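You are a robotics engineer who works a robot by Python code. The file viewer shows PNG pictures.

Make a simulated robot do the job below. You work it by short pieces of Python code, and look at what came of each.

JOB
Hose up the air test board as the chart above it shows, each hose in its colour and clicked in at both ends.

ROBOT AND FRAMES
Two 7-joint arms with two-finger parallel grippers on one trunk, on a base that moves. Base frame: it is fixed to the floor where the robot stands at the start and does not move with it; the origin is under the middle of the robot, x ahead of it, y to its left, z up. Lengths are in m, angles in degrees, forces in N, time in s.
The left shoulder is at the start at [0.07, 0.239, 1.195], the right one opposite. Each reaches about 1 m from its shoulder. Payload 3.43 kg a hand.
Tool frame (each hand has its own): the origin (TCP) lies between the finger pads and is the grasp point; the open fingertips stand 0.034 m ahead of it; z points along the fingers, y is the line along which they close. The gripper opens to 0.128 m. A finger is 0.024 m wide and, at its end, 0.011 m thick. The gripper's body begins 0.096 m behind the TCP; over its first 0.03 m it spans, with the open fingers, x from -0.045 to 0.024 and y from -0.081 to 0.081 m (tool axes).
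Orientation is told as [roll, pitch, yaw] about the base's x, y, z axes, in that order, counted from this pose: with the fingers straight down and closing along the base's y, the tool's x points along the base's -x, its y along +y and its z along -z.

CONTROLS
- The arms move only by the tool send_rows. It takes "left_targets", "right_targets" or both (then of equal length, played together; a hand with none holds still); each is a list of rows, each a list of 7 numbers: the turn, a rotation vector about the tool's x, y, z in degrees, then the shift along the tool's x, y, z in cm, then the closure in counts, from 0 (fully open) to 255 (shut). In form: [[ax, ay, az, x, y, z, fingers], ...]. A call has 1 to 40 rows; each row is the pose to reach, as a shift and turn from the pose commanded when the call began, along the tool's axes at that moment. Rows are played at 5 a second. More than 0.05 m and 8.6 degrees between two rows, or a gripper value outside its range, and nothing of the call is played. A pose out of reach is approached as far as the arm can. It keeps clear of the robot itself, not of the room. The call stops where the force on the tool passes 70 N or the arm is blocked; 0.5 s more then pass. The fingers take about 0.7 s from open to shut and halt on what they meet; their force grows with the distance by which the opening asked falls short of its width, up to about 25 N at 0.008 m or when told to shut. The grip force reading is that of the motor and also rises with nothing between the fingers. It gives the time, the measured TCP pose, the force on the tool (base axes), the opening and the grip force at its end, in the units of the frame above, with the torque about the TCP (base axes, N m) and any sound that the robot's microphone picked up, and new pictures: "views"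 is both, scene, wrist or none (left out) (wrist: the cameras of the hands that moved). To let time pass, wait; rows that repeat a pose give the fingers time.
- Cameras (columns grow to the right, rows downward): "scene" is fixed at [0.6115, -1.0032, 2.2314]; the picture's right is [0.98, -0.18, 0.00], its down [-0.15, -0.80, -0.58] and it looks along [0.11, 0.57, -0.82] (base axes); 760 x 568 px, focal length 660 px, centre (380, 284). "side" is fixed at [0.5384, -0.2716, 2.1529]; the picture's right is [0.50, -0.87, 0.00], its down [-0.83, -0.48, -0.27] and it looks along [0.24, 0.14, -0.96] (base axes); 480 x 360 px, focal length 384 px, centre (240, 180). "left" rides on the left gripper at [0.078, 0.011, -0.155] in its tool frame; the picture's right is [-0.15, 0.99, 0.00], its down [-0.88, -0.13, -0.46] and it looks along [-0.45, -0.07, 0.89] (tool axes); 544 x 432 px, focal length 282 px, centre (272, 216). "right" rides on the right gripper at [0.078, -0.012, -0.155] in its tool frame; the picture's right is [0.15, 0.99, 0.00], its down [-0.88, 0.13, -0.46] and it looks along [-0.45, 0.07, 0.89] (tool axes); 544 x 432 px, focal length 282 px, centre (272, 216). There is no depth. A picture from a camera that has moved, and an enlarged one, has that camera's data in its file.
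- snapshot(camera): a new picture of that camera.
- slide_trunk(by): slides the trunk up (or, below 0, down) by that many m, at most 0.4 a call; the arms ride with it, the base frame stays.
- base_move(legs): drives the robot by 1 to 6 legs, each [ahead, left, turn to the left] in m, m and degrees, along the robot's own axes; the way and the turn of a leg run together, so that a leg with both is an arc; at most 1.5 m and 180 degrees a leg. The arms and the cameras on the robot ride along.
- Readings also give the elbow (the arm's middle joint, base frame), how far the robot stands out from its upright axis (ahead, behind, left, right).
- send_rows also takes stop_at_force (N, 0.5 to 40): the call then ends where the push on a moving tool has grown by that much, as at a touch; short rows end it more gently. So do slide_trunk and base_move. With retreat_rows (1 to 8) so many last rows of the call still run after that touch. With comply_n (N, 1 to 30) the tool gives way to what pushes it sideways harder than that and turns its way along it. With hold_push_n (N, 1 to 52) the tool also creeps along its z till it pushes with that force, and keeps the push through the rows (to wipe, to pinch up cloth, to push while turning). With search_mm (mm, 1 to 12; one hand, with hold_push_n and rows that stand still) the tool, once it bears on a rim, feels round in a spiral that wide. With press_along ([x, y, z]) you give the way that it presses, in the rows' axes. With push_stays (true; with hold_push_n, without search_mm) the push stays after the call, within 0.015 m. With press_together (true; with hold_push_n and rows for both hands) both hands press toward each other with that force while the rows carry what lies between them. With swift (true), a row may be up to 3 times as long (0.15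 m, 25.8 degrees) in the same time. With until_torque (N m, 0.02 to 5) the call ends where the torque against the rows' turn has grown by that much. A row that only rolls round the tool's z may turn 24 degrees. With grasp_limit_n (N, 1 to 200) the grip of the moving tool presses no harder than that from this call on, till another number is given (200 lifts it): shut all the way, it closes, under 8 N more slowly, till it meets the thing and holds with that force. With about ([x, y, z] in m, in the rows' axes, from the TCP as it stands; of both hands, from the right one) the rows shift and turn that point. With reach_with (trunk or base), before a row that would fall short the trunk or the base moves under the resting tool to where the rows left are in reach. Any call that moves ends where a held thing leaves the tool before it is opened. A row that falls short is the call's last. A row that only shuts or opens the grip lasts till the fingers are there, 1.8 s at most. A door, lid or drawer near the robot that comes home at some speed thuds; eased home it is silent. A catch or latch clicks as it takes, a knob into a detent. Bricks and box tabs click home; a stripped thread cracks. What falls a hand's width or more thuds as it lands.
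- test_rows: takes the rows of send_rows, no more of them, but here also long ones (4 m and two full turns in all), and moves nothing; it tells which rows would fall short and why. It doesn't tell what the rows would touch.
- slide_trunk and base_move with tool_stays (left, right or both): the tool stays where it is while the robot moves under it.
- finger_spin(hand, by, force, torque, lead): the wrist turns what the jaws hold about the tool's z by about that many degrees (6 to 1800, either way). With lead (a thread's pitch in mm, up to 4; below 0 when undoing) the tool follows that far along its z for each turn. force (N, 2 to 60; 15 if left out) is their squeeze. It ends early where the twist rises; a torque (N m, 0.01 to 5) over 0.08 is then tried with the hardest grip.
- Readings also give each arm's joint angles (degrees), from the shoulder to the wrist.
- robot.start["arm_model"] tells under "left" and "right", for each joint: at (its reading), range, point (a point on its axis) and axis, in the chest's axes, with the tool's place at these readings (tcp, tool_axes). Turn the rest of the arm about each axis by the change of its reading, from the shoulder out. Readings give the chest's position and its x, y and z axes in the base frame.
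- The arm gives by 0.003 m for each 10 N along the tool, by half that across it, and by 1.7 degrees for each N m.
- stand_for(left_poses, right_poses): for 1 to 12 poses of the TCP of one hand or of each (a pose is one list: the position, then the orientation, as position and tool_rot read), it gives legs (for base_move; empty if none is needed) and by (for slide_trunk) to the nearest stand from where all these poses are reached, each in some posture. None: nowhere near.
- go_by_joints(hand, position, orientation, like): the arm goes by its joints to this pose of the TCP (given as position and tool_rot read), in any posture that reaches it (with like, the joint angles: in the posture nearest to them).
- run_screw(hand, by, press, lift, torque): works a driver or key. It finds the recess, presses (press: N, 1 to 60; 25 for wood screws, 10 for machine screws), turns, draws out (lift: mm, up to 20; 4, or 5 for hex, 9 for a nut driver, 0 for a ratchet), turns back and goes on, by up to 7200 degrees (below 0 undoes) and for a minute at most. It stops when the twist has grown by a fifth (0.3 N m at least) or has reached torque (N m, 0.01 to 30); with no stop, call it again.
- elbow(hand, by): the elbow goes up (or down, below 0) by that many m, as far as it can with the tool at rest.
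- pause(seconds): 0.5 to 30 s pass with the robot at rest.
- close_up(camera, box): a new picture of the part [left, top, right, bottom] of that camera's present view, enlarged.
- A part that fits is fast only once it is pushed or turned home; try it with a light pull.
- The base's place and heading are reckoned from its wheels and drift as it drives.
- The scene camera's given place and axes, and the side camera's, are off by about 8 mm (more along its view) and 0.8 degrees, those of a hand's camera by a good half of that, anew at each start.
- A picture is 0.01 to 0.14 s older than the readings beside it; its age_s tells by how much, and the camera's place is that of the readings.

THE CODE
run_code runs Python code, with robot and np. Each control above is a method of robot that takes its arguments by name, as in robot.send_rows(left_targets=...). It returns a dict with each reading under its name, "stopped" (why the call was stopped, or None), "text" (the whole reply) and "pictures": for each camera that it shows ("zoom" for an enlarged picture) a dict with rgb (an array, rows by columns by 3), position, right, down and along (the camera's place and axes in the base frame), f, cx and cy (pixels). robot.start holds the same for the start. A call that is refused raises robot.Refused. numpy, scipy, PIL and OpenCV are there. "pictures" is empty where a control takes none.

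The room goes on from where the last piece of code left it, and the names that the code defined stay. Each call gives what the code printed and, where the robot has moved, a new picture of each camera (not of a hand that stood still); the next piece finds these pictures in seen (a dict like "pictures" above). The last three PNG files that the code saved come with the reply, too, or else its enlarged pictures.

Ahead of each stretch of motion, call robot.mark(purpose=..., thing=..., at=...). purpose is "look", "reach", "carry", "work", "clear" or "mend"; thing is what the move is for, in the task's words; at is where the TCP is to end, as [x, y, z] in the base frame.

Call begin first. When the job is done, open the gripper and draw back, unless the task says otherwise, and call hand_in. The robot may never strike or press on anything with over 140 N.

Request:
begin()

```text
The code runs in /workdir/runs/start0.
time_s: 0.0
left_position: [0.6906, 0.1814, 1.3449]
left_tool_rot: [0.0, 0.1, -0.1]
left_contact_force: [0.4, -0.1, -0.2]
left_moment: [-0.02, 0.01, -0.01]
left_width: 0.1279
left_grip_force: 0.0
left_joint angles: [124.2, 15.9, -95.3, 46.7, -68.0, 115.1, -145.8]
left_elbow: [0.4187, 0.3246, 1.4302]
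right_position: [0.4488, -0.2685, 1.2992]
right_tool_rot: [-0.2, 0.1, 0.0]
right_contact_force: [0.2, 0.1, -1.2]
right_moment: [0.0, 0.0, 0.03]
right_width: 0.1283
right_grip_force: 0.0
right_joint angles: [124.7, 48.4, -79.1, 108.3, -53.6, 115.1, -109.3]
right_elbow: [0.3213, -0.5372, 1.3729]
trunk travel left (down, up): [-0.675, 0.265]
robot x, y, heading: [-0.0024, 0.0027, -0.1]
stands out: [0.748, 0.299, 0.4, 0.617]
chest position: [0.0051, 0.0001, 1.194]
chest axes: [[1.0, 0.0, -0.0041], [0.0, 1.0, 0.0007], [0.0041, -0.0007, 1.0]]
at 0 s; pictures: scene, right, left, side
```

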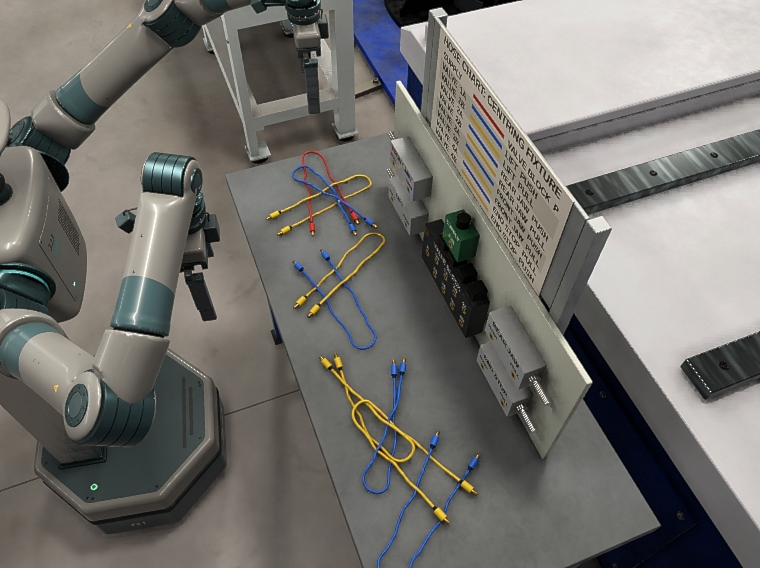

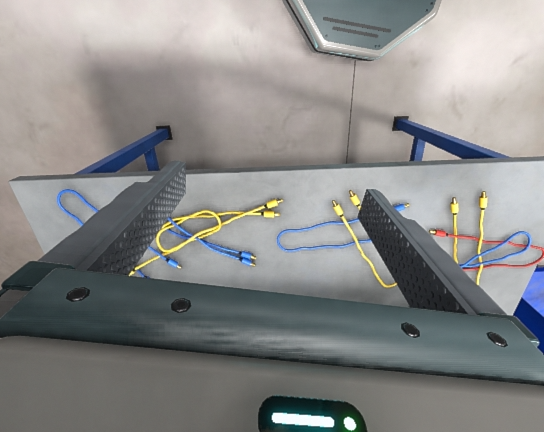

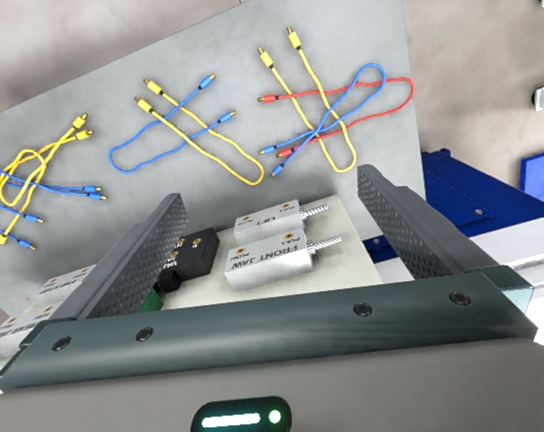

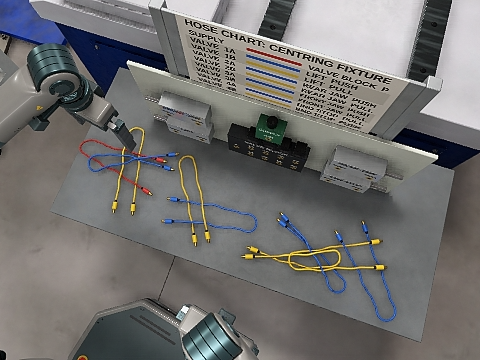

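```python
print(robot.start.keys())
for k,v in robot.start['pictures'].items(): print(k,{a:b for a,b in v.items() if a!='rgb'})
print(robot.start['arm_model'])
from PIL import Image
def save(p,name,scale=1):
    im=Image.fromarray(p['rgb'].astype(np.uint8))
    if scale!=1: im=im.resize((int(im.width*scale),int(im.height*scale)),Image.LANCZOS)
    im.save(name)
z1=robot.close_up(camera='side',box=[160,0,420,150])['pictures']['zoom']; save(z1,'a.png')
z2=robot.close_up(camera='scene',box=[410,10,600,320])['pictures']['zoom']; save(z2,'b.png')
z3=robot.close_up(camera='side',box=[215,100,325,185])['pictures']['zoom']; save(z3,'c.png')
print(z1['rgb'].shape,z2['rgb'].shape,z3['rgb'].shape)
```

```text
dict_keys(['stopped', 'text', 'time_s', 'left_position', 'left_tool_rot', 'left_contact_force', 'left_moment', 'left_width', 'left_grip_force', 'left_joint angles', 'left_elbow', 'right_position', 'right_tool_rot', 'right_contact_force', 'right_moment', 'right_width', 'right_grip_force', 'right_joint angles', 'right_elbow', 'trunk travel left (down, up)', 'robot x, y, heading', 'stands out', 'chest position', 'chest axes', 'pictures', 'arm_model'])
scene {'position': array([ 0.6115, -1.0032,  2.2314]), 'right': array([ 0.9829, -0.184 ,  0.    ]), 'down': array([-0.1505, -0.804 , -0.5752]), 'along': array([ 0.1059,  0.5654, -0.818 ]), 'f': 660.1, 'cx': 380.0, 'cy': 284.0, 'age_s': 0.074}
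right {'position': array([ 0.3721, -0.2782,  1.455 ]), 'right': array([-0.1472,  0.9892,  0.0034]), 'down': array([0.8808, 0.1295, 0.4555]), 'along': array([ 0.4502,  0.07  , -0.8902]), 'f': 281.6, 'cx': 272.0, 'cy': 216.0, 'age_s': 0.101}
left {'position': array([0.613 , 0.1936, 1.4996]), 'right': array([1.450e-01, 9.894e-01, 9.000e-04]), 'down': array([ 0.8819, -0.1296,  0.4533]), 'along': array([ 0.4486, -0.0651, -0.8914]), 'f': 281.6, 'cx': 272.0, 'cy': 216.0, 'age_s': 0.069}
side {'position': array([ 0.5384, -0.2716,  2.1529]), 'right': array([ 0.501 , -0.8654,  0.    ]), 'down': array([-0.8327, -0.4821, -0.2723]), 'along': array([ 0.2357,  0.1364, -0.9622]), 'f': 384.2, 'cx': 240.0, 'cy': 180.0, 'age_s': 0.075}
{'left': {'at': [124.21, 15.9, -95.31, 46.67, -67.97, 115.12, -145.77], 'range': [[-66.0, 170.0], [-23.0, 147.0], [-147.0, 147.0], [2.0, 144.0], [-164.0, 164.0], [-115.0, 115.0], [-172.0, 172.0]], 'point': [[0.0651, 0.1642, 0.0005], [0.0651, 0.2403, 0.0005], [0.167, 0.2756, 0.0703], [0.4139, 0.3266, 0.236], [0.5069, 0.2998, 0.2935], [0.6776, 0.1835, 0.3919], [0.678, 0.1834, 0.3369]], 'axis': [[0.0, -1.0, 0.0007], [-0.5656, 0.0006, 0.8247], [-0.7931, -0.2744, -0.5437], [0.5422, 0.0885, -0.8356], [-0.746, 0.5083, -0.4303], [0.5618, 0.8272, 0.0032], [-0.0071, 0.0009, 1.0]], 'slides': [False, False, False, False, False, False, False], 'tcp': [0.6793, 0.1833, 0.1559], 'tool_axes': [[-1.0, -0.0008, -0.0071], [-0.0008, 1.0, -0.0009], [0.0071, -0.0009, -1.0]]}, 'right': {'at': [124.75, 48.37, -79.09, 108.31, -53.56, 115.14, -109.34], 'range': [[-66.0, 170.0], [-23.0, 147.0], [-147.0, 147.0], [2.0, 144.0], [-164.0, 164.0], [-115.0, 115.0], [-172.0, 172.0]], 'point': [[0.0651, -0.1624, 0.0008], [0.0651, -0.2386, 0.0008], [0.135, -0.3346, 0.0498], [0.3143, -0.5374, 0.183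], [0.3682, -0.4618, 0.2466], [0.4362, -0.2662, 0.3443], [0.4366, -0.2663, 0.2893]], 'axis': [[0.0, -1.0, 0.0007], [0.5734, -0.0006, -0.8193], [0.5443, -0.7472, 0.3814], [-0.6789, -0.1252, 0.7235], [0.2969, 0.8544, 0.4265], [-0.9435, 0.3314, -0.0071], [0.0073, -0.0006, -1.0]], 'slides': [False, False, False, False, False, False, False], 'tcp': [0.4379, -0.2664, 0.1083], 'tool_axes': [[-1.0, 0.0002, -0.0073], [0.0002, 1.0, -0.0006], [0.0073, -0.0006, -1.0]]}}
(360, 480, 3) (568, 760, 3) (360, 480, 3)
at 0 s; pictures: a.png, b.png, c.png
```

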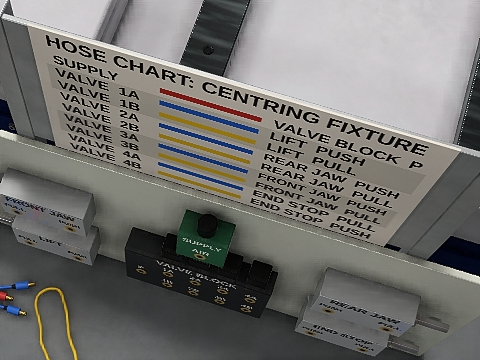

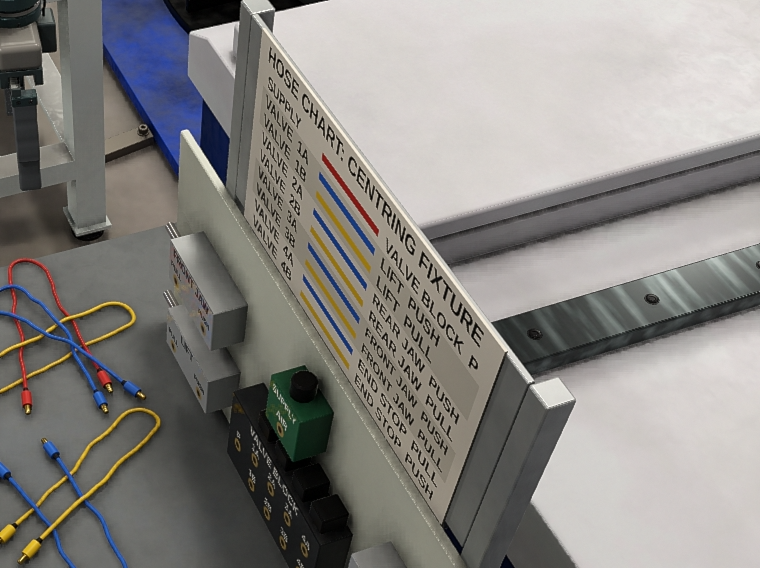

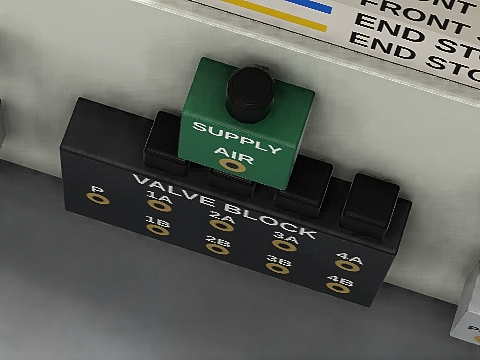

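```python
z1=robot.close_up(camera='side',box=[180,15,320,120])['pictures']['zoom']; save(z1,'a.png',2)
z2=robot.close_up(camera='side',box=[275,45,405,140])['pictures']['zoom']; save(z2,'b.png',2)
z3=robot.close_up(camera='scene',box=[430,60,570,270])['pictures']['zoom']; save(z3,'c.png',1.6)
```

```text
at 0 s; pictures: a.png, b.png, c.png
```

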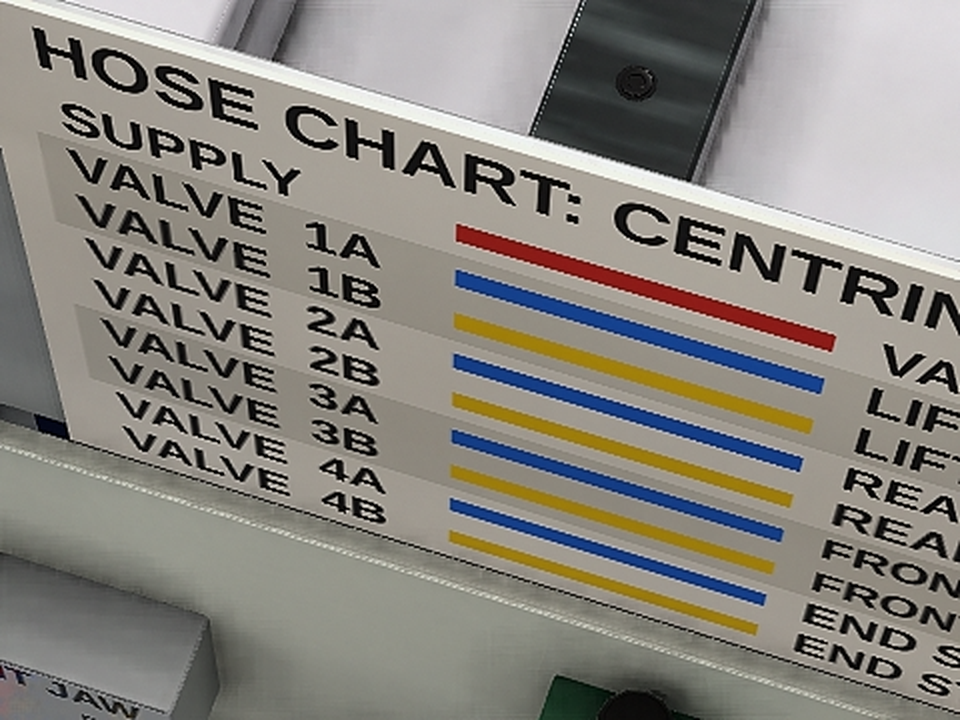

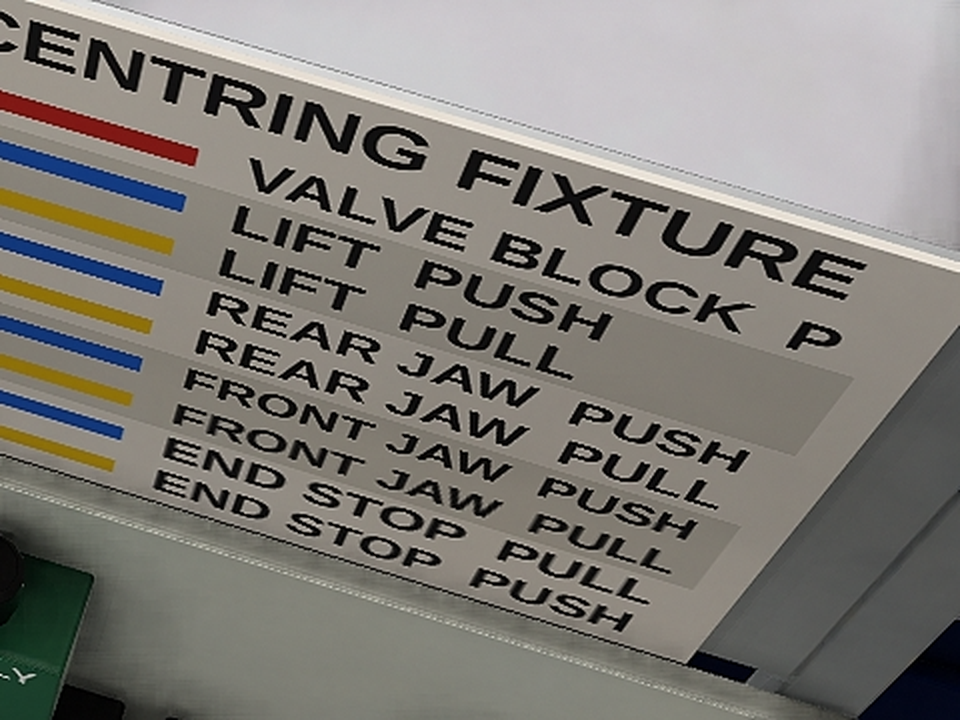

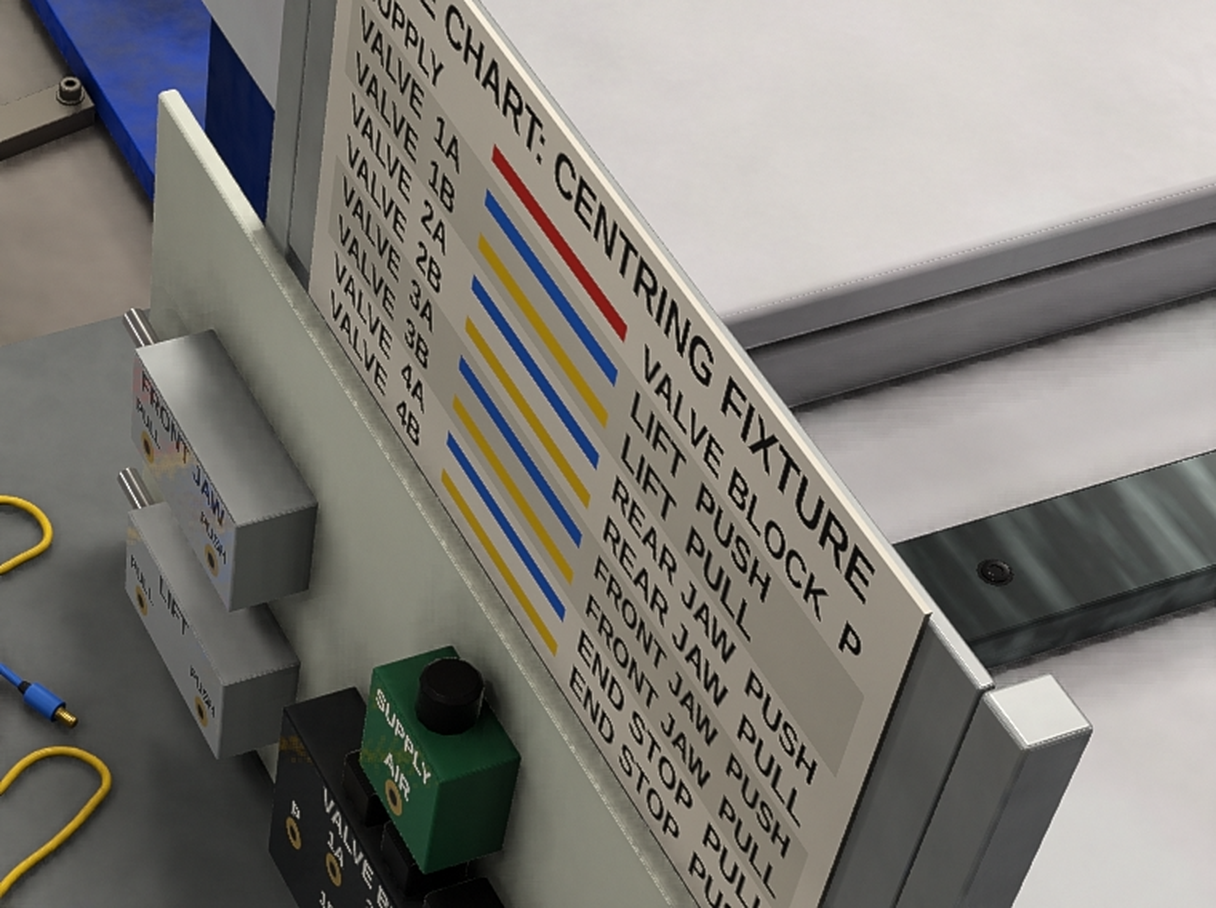

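```python
z1=robot.close_up(camera='side',box=[140,80,230,150])['pictures']['zoom']; save(z1,'a.png',2)
z2=robot.close_up(camera='side',box=[312,135,408,205])['pictures']['zoom']; save(z2,'b.png',2)
z3=robot.close_up(camera='left',box=[210,180,360,300])['pictures']['zoom']; save(z3,'c.png',1.6)
```

```text
at 0 s; pictures: a.png, b.png, c.png
```

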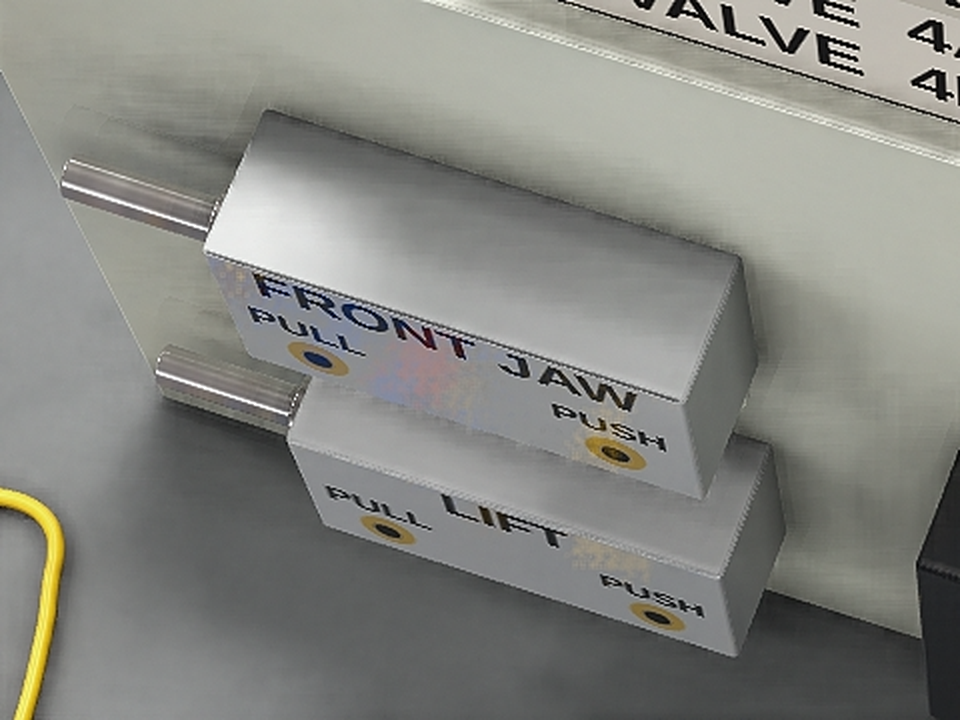

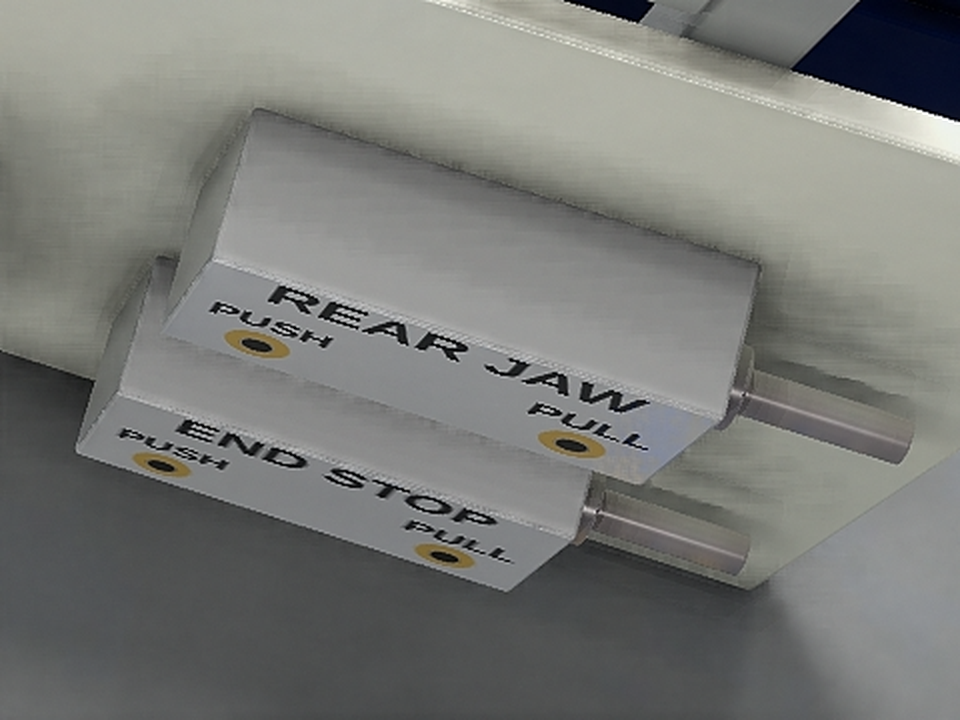

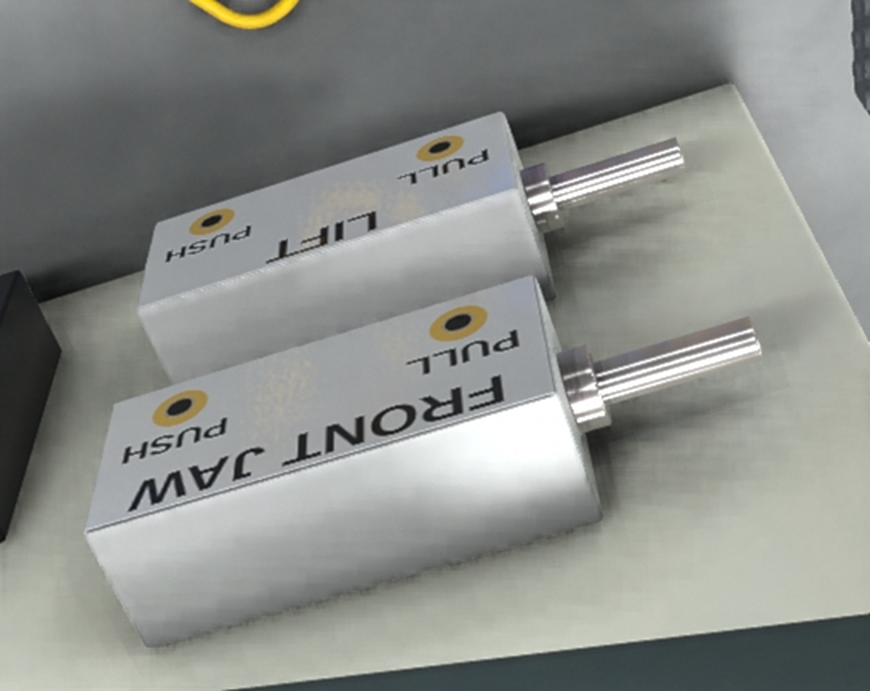

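```python
Z={}
Z['sc1']=robot.close_up(camera='scene',box=[250,135,410,255])['pictures']['zoom']; save(Z['sc1'],'a.png',1.5)
Z['sc2']=robot.close_up(camera='scene',box=[250,225,420,355])['pictures']['zoom']; save(Z['sc2'],'b.png',1.5)
Z['sc3']=robot.close_up(camera='scene',box=[260,340,560,568])['pictures']['zoom']; save(Z['sc3'],'c.png',1.5)
for k,v in Z.items(): print(k,{a:b for a,b in v.items() if a!='rgb'})
```

```text
sc1 {'position': array([ 0.6115, -1.0032,  2.2314]), 'right': array([ 0.9829, -0.184 ,  0.    ]), 'down': array([-0.1505, -0.804 , -0.5752]), 'along': array([ 0.1059,  0.5654, -0.818 ]), 'f': 3124.6, 'cx': 616.7, 'cy': 705.3, 'age_s': 0.074}
sc2 {'position': array([ 0.6115, -1.0032,  2.2314]), 'right': array([ 0.9829, -0.184 ,  0.    ]), 'down': array([-0.1505, -0.804 , -0.5752]), 'along': array([ 0.1059,  0.5654, -0.818 ]), 'f': 2884.3, 'cx': 576.6, 'cy': 257.8, 'age_s': 0.074}
sc3 {'position': array([ 0.6115, -1.0032,  2.2314]), 'right': array([ 0.9829, -0.184 ,  0.    ]), 'down': array([-0.1505, -0.804 , -0.5752]), 'along': array([ 0.1059,  0.5654, -0.818 ]), 'f': 1644.5, 'cx': 305.3, 'cy': -139.5, 'age_s': 0.074}
at 0 s; pictures: a.png, b.png, c.png
```

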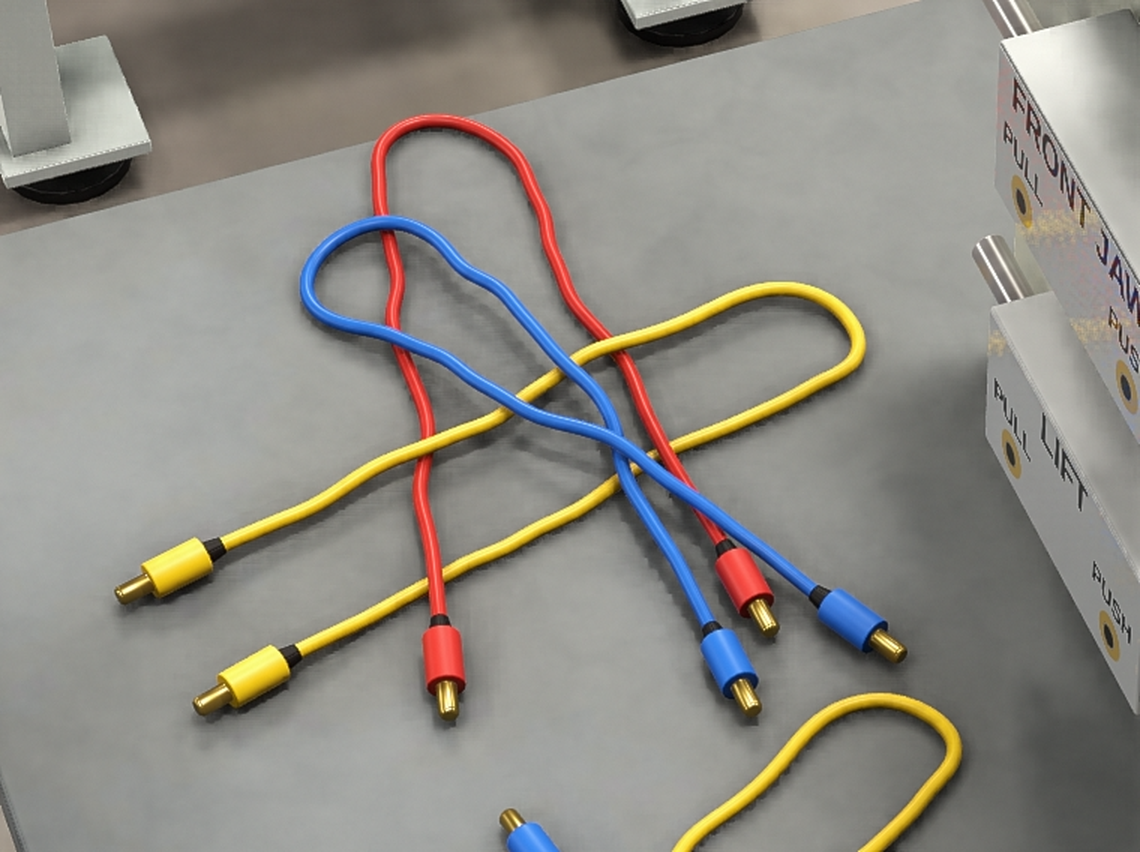

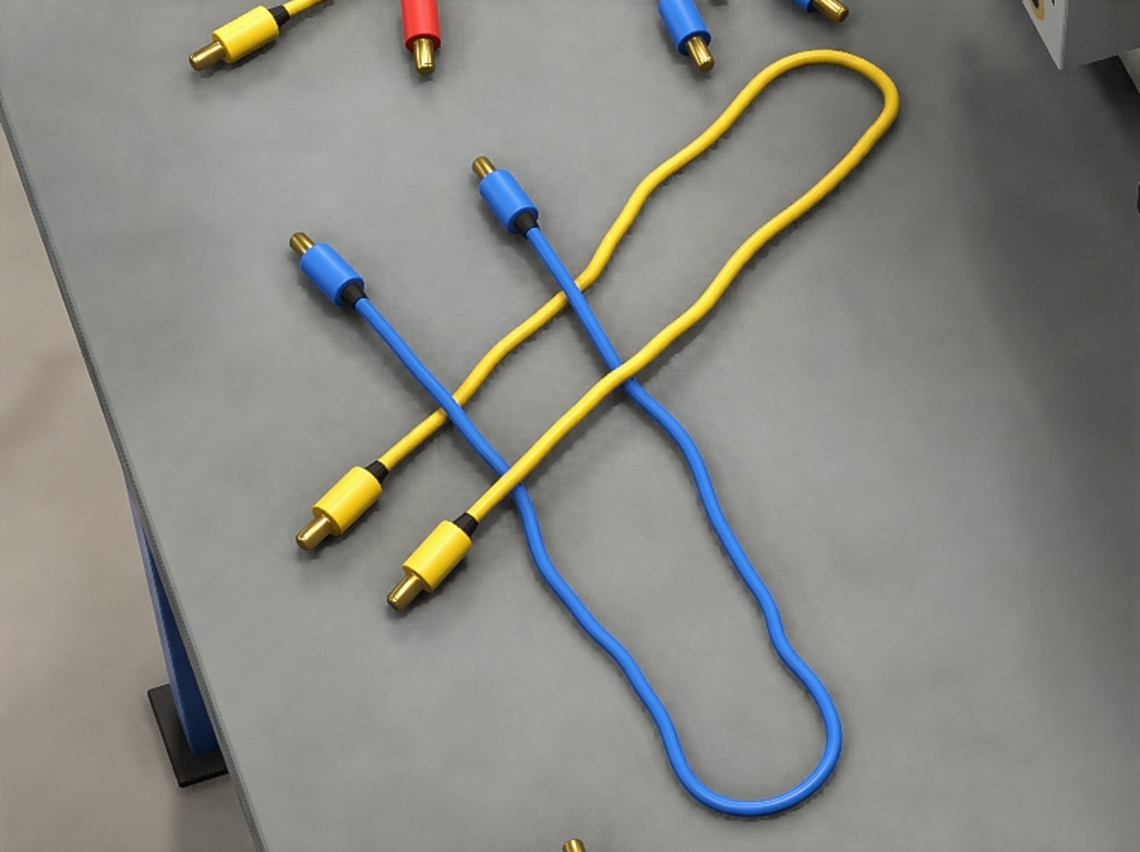

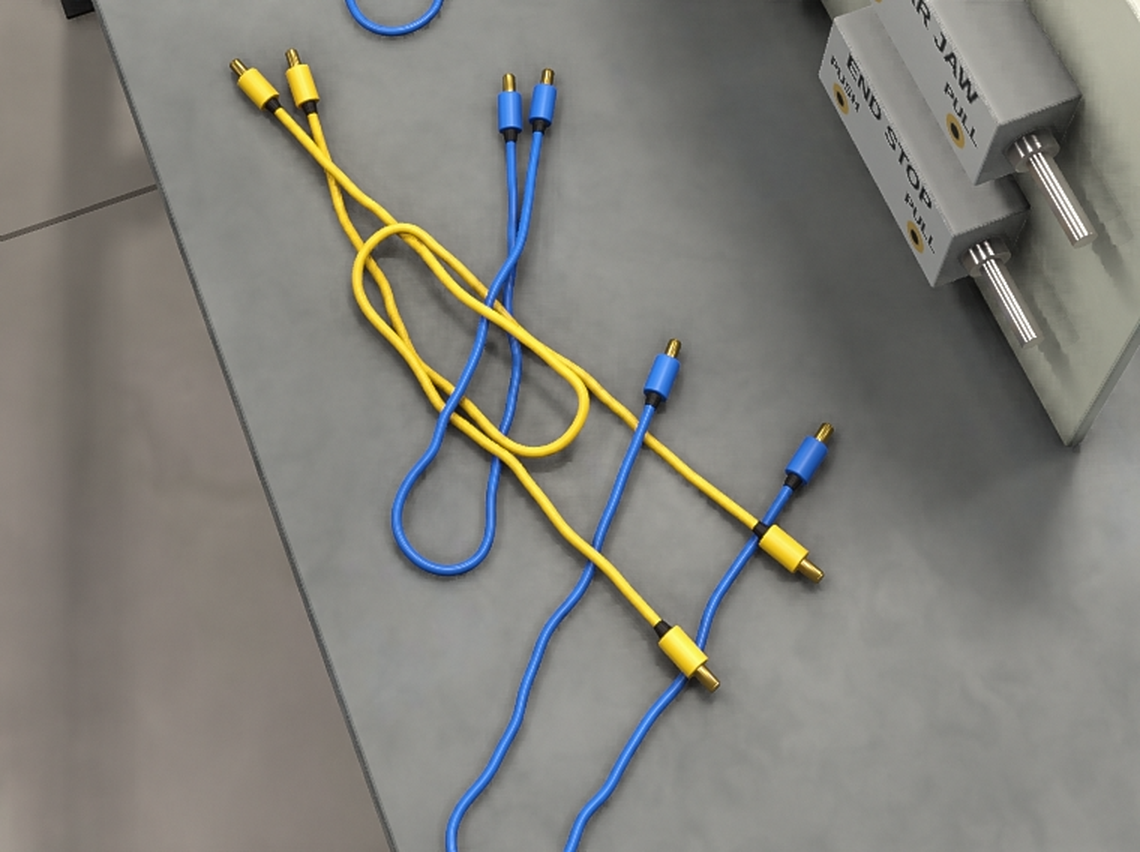

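```python
Z['si1']=robot.close_up(camera='side',box=[65,120,205,225])['pictures']['zoom']; save(Z['si1'],'a.png',2)
Z['si2']=robot.close_up(camera='side',box=[145,150,285,255])['pictures']['zoom']; save(Z['si2'],'b.png',2)
Z['si3']=robot.close_up(camera='side',box=[235,195,415,330])['pictures']['zoom']; save(Z['si3'],'c.png',2)
```

```text
at 0 s; pictures: a.png, b.png, c.png
```

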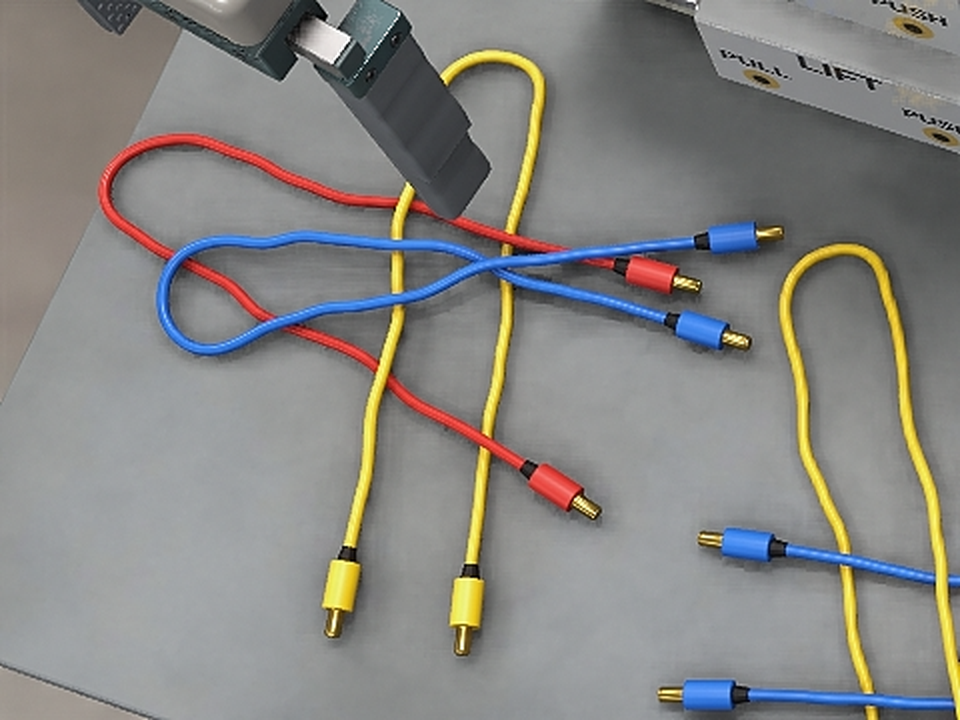

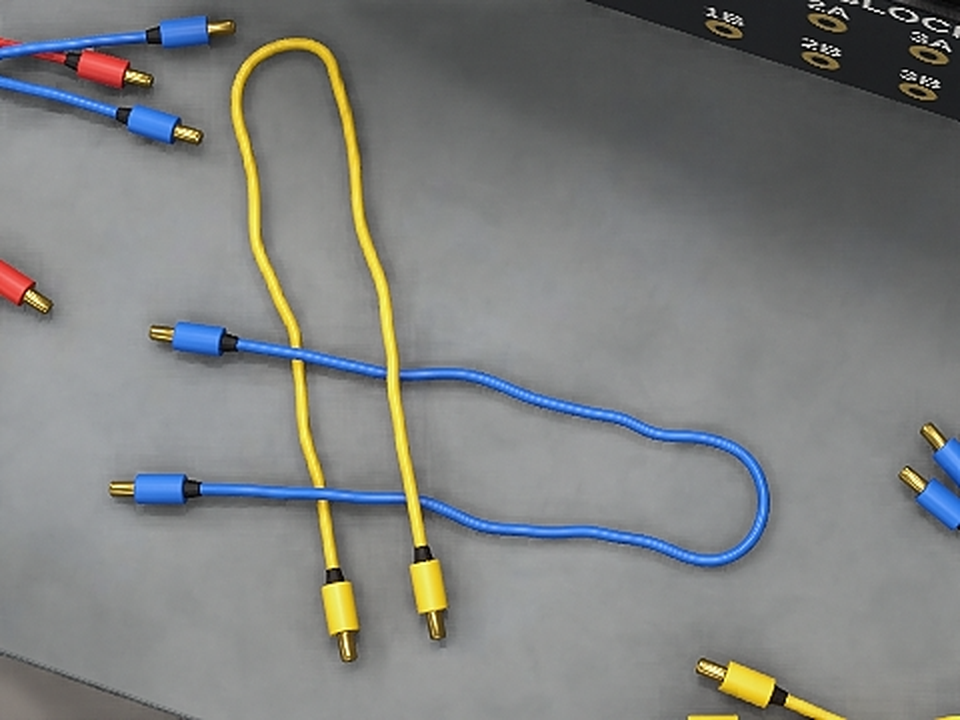

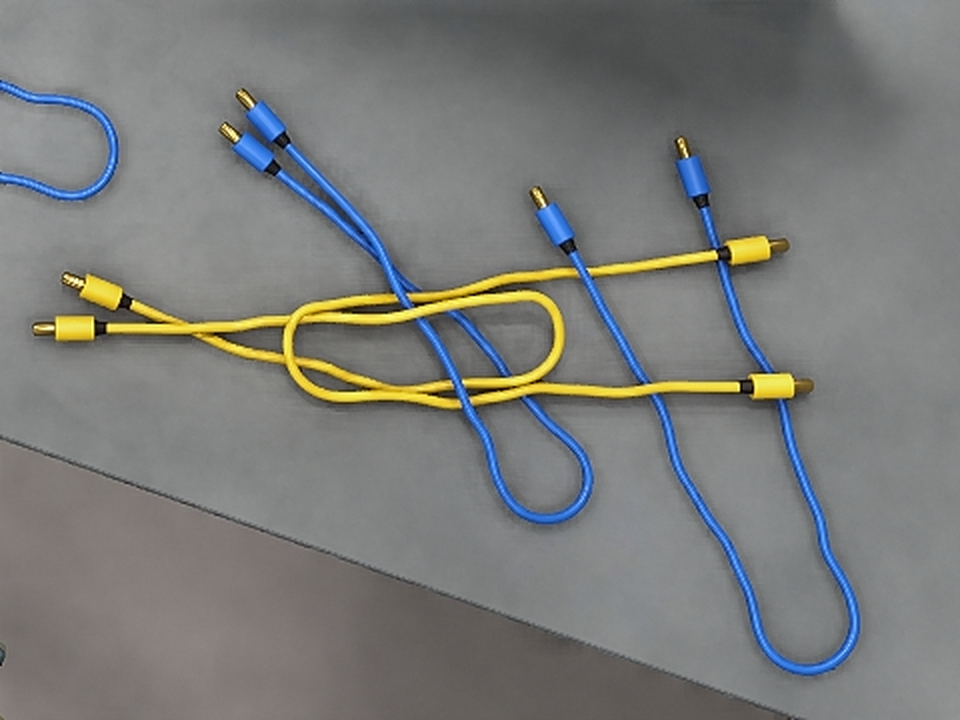

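```python
Z['scV']=robot.close_up(camera='scene',box=[380,205,560,340])['pictures']['zoom']; save(Z['scV'],'a.png',1.5)
Z['scR']=robot.close_up(camera='scene',box=[430,300,600,428])['pictures']['zoom']; save(Z['scR'],'b.png',1.5)
Z['scL']=robot.close_up(camera='scene',box=[340,125,500,245])['pictures']['zoom']; save(Z['scL'],'c.png',1.5)
Z['siL']=robot.close_up(camera='side',box=[140,80,230,150])['pictures']['zoom']
Z['siR']=robot.close_up(camera='side',box=[312,135,408,205])['pictures']['zoom']
Z['siV']=robot.close_up(camera='side',box=[215,100,325,185])['pictures']['zoom']
Z['leL']=robot.close_up(camera='left',box=[210,180,360,300])['pictures']['zoom']
```

```text
at 0 s; pictures: a.png, b.png, c.png
```

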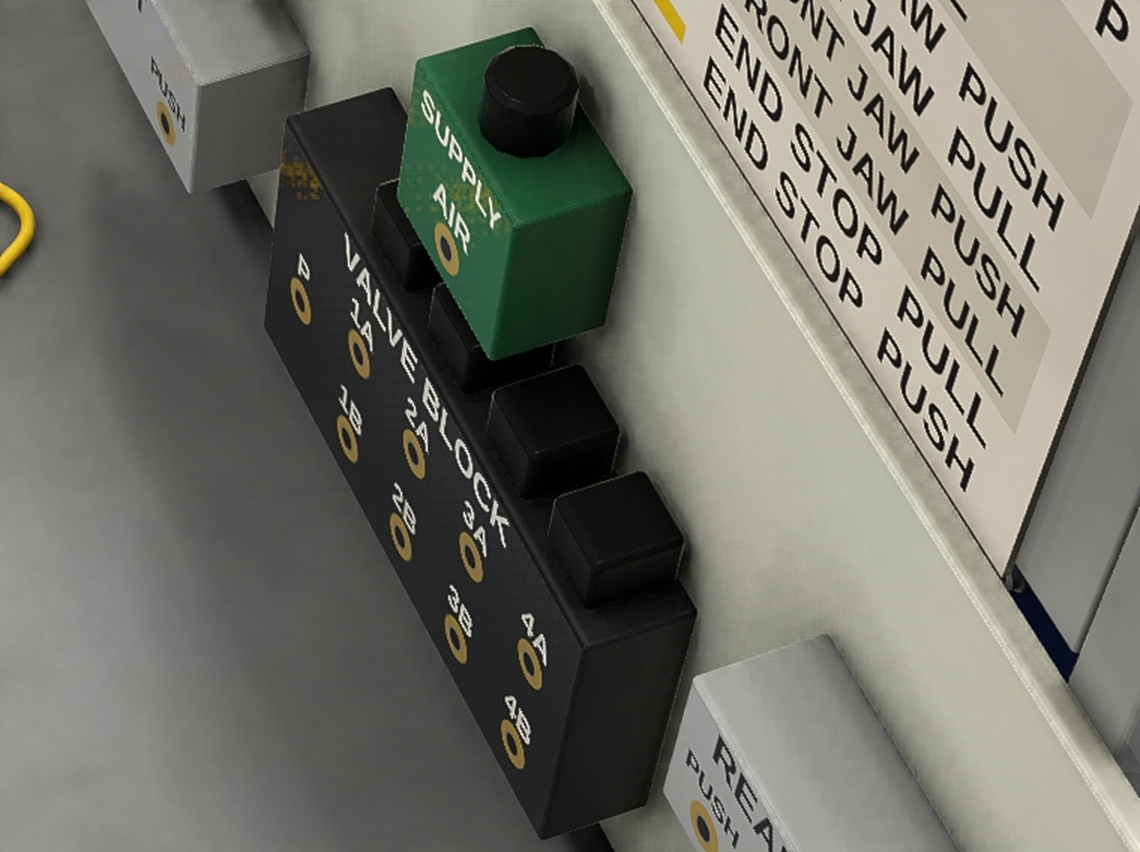

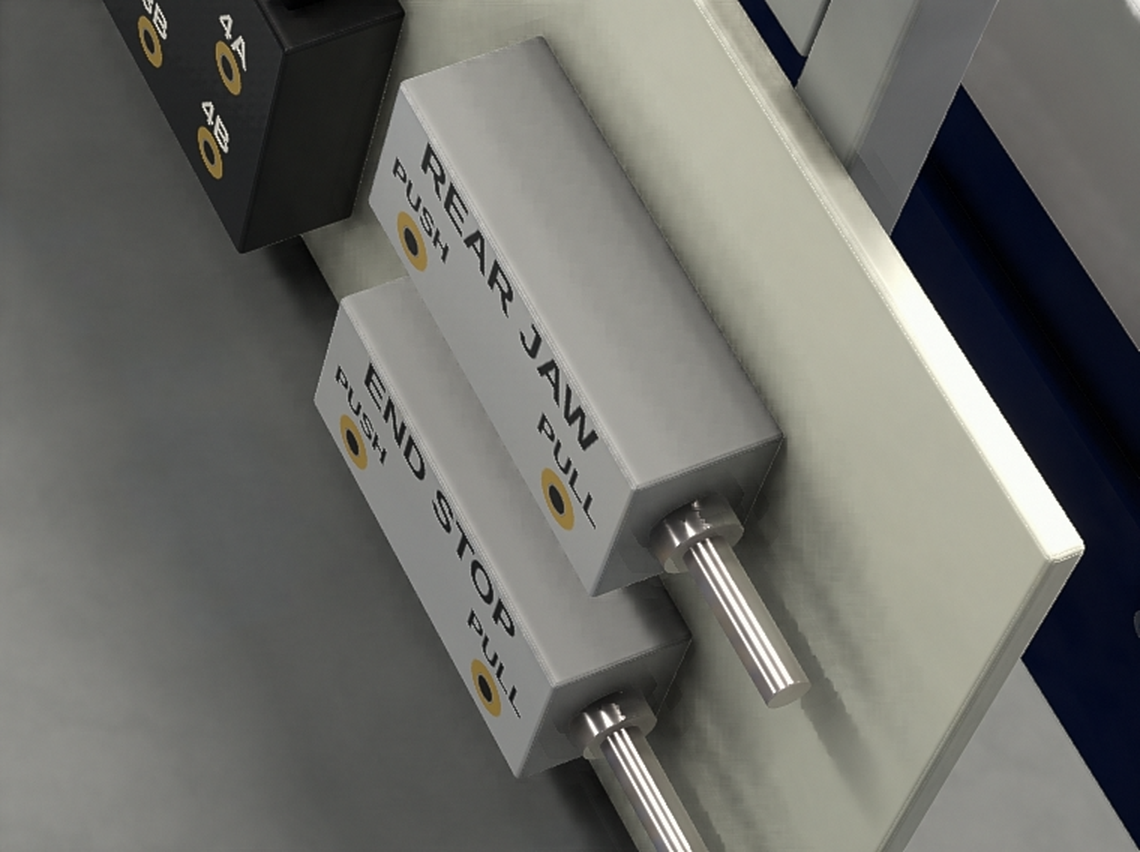

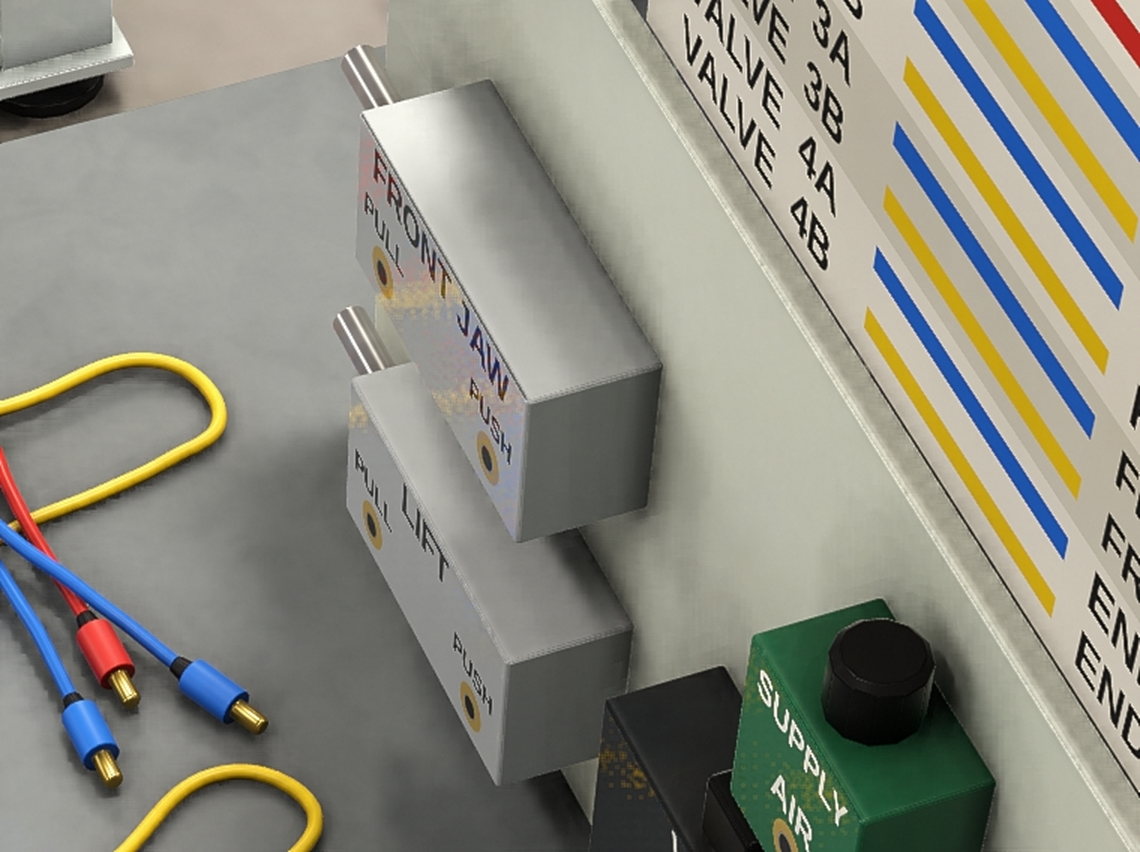

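```python
Z['le1']=robot.close_up(camera='left',box=[190,10,430,200])['pictures']['zoom']; save(Z['le1'],'a.png',2)
Z['le2']=robot.close_up(camera='left',box=[0,60,250,260])['pictures']['zoom']; save(Z['le2'],'b.png',2)
Z['ri1']=robot.close_up(camera='right',box=[230,150,500,300])['pictures']['zoom']; save(Z['ri1'],'c.png',2)
```

```text
at 0 s; pictures: a.png, b.png, c.png
```

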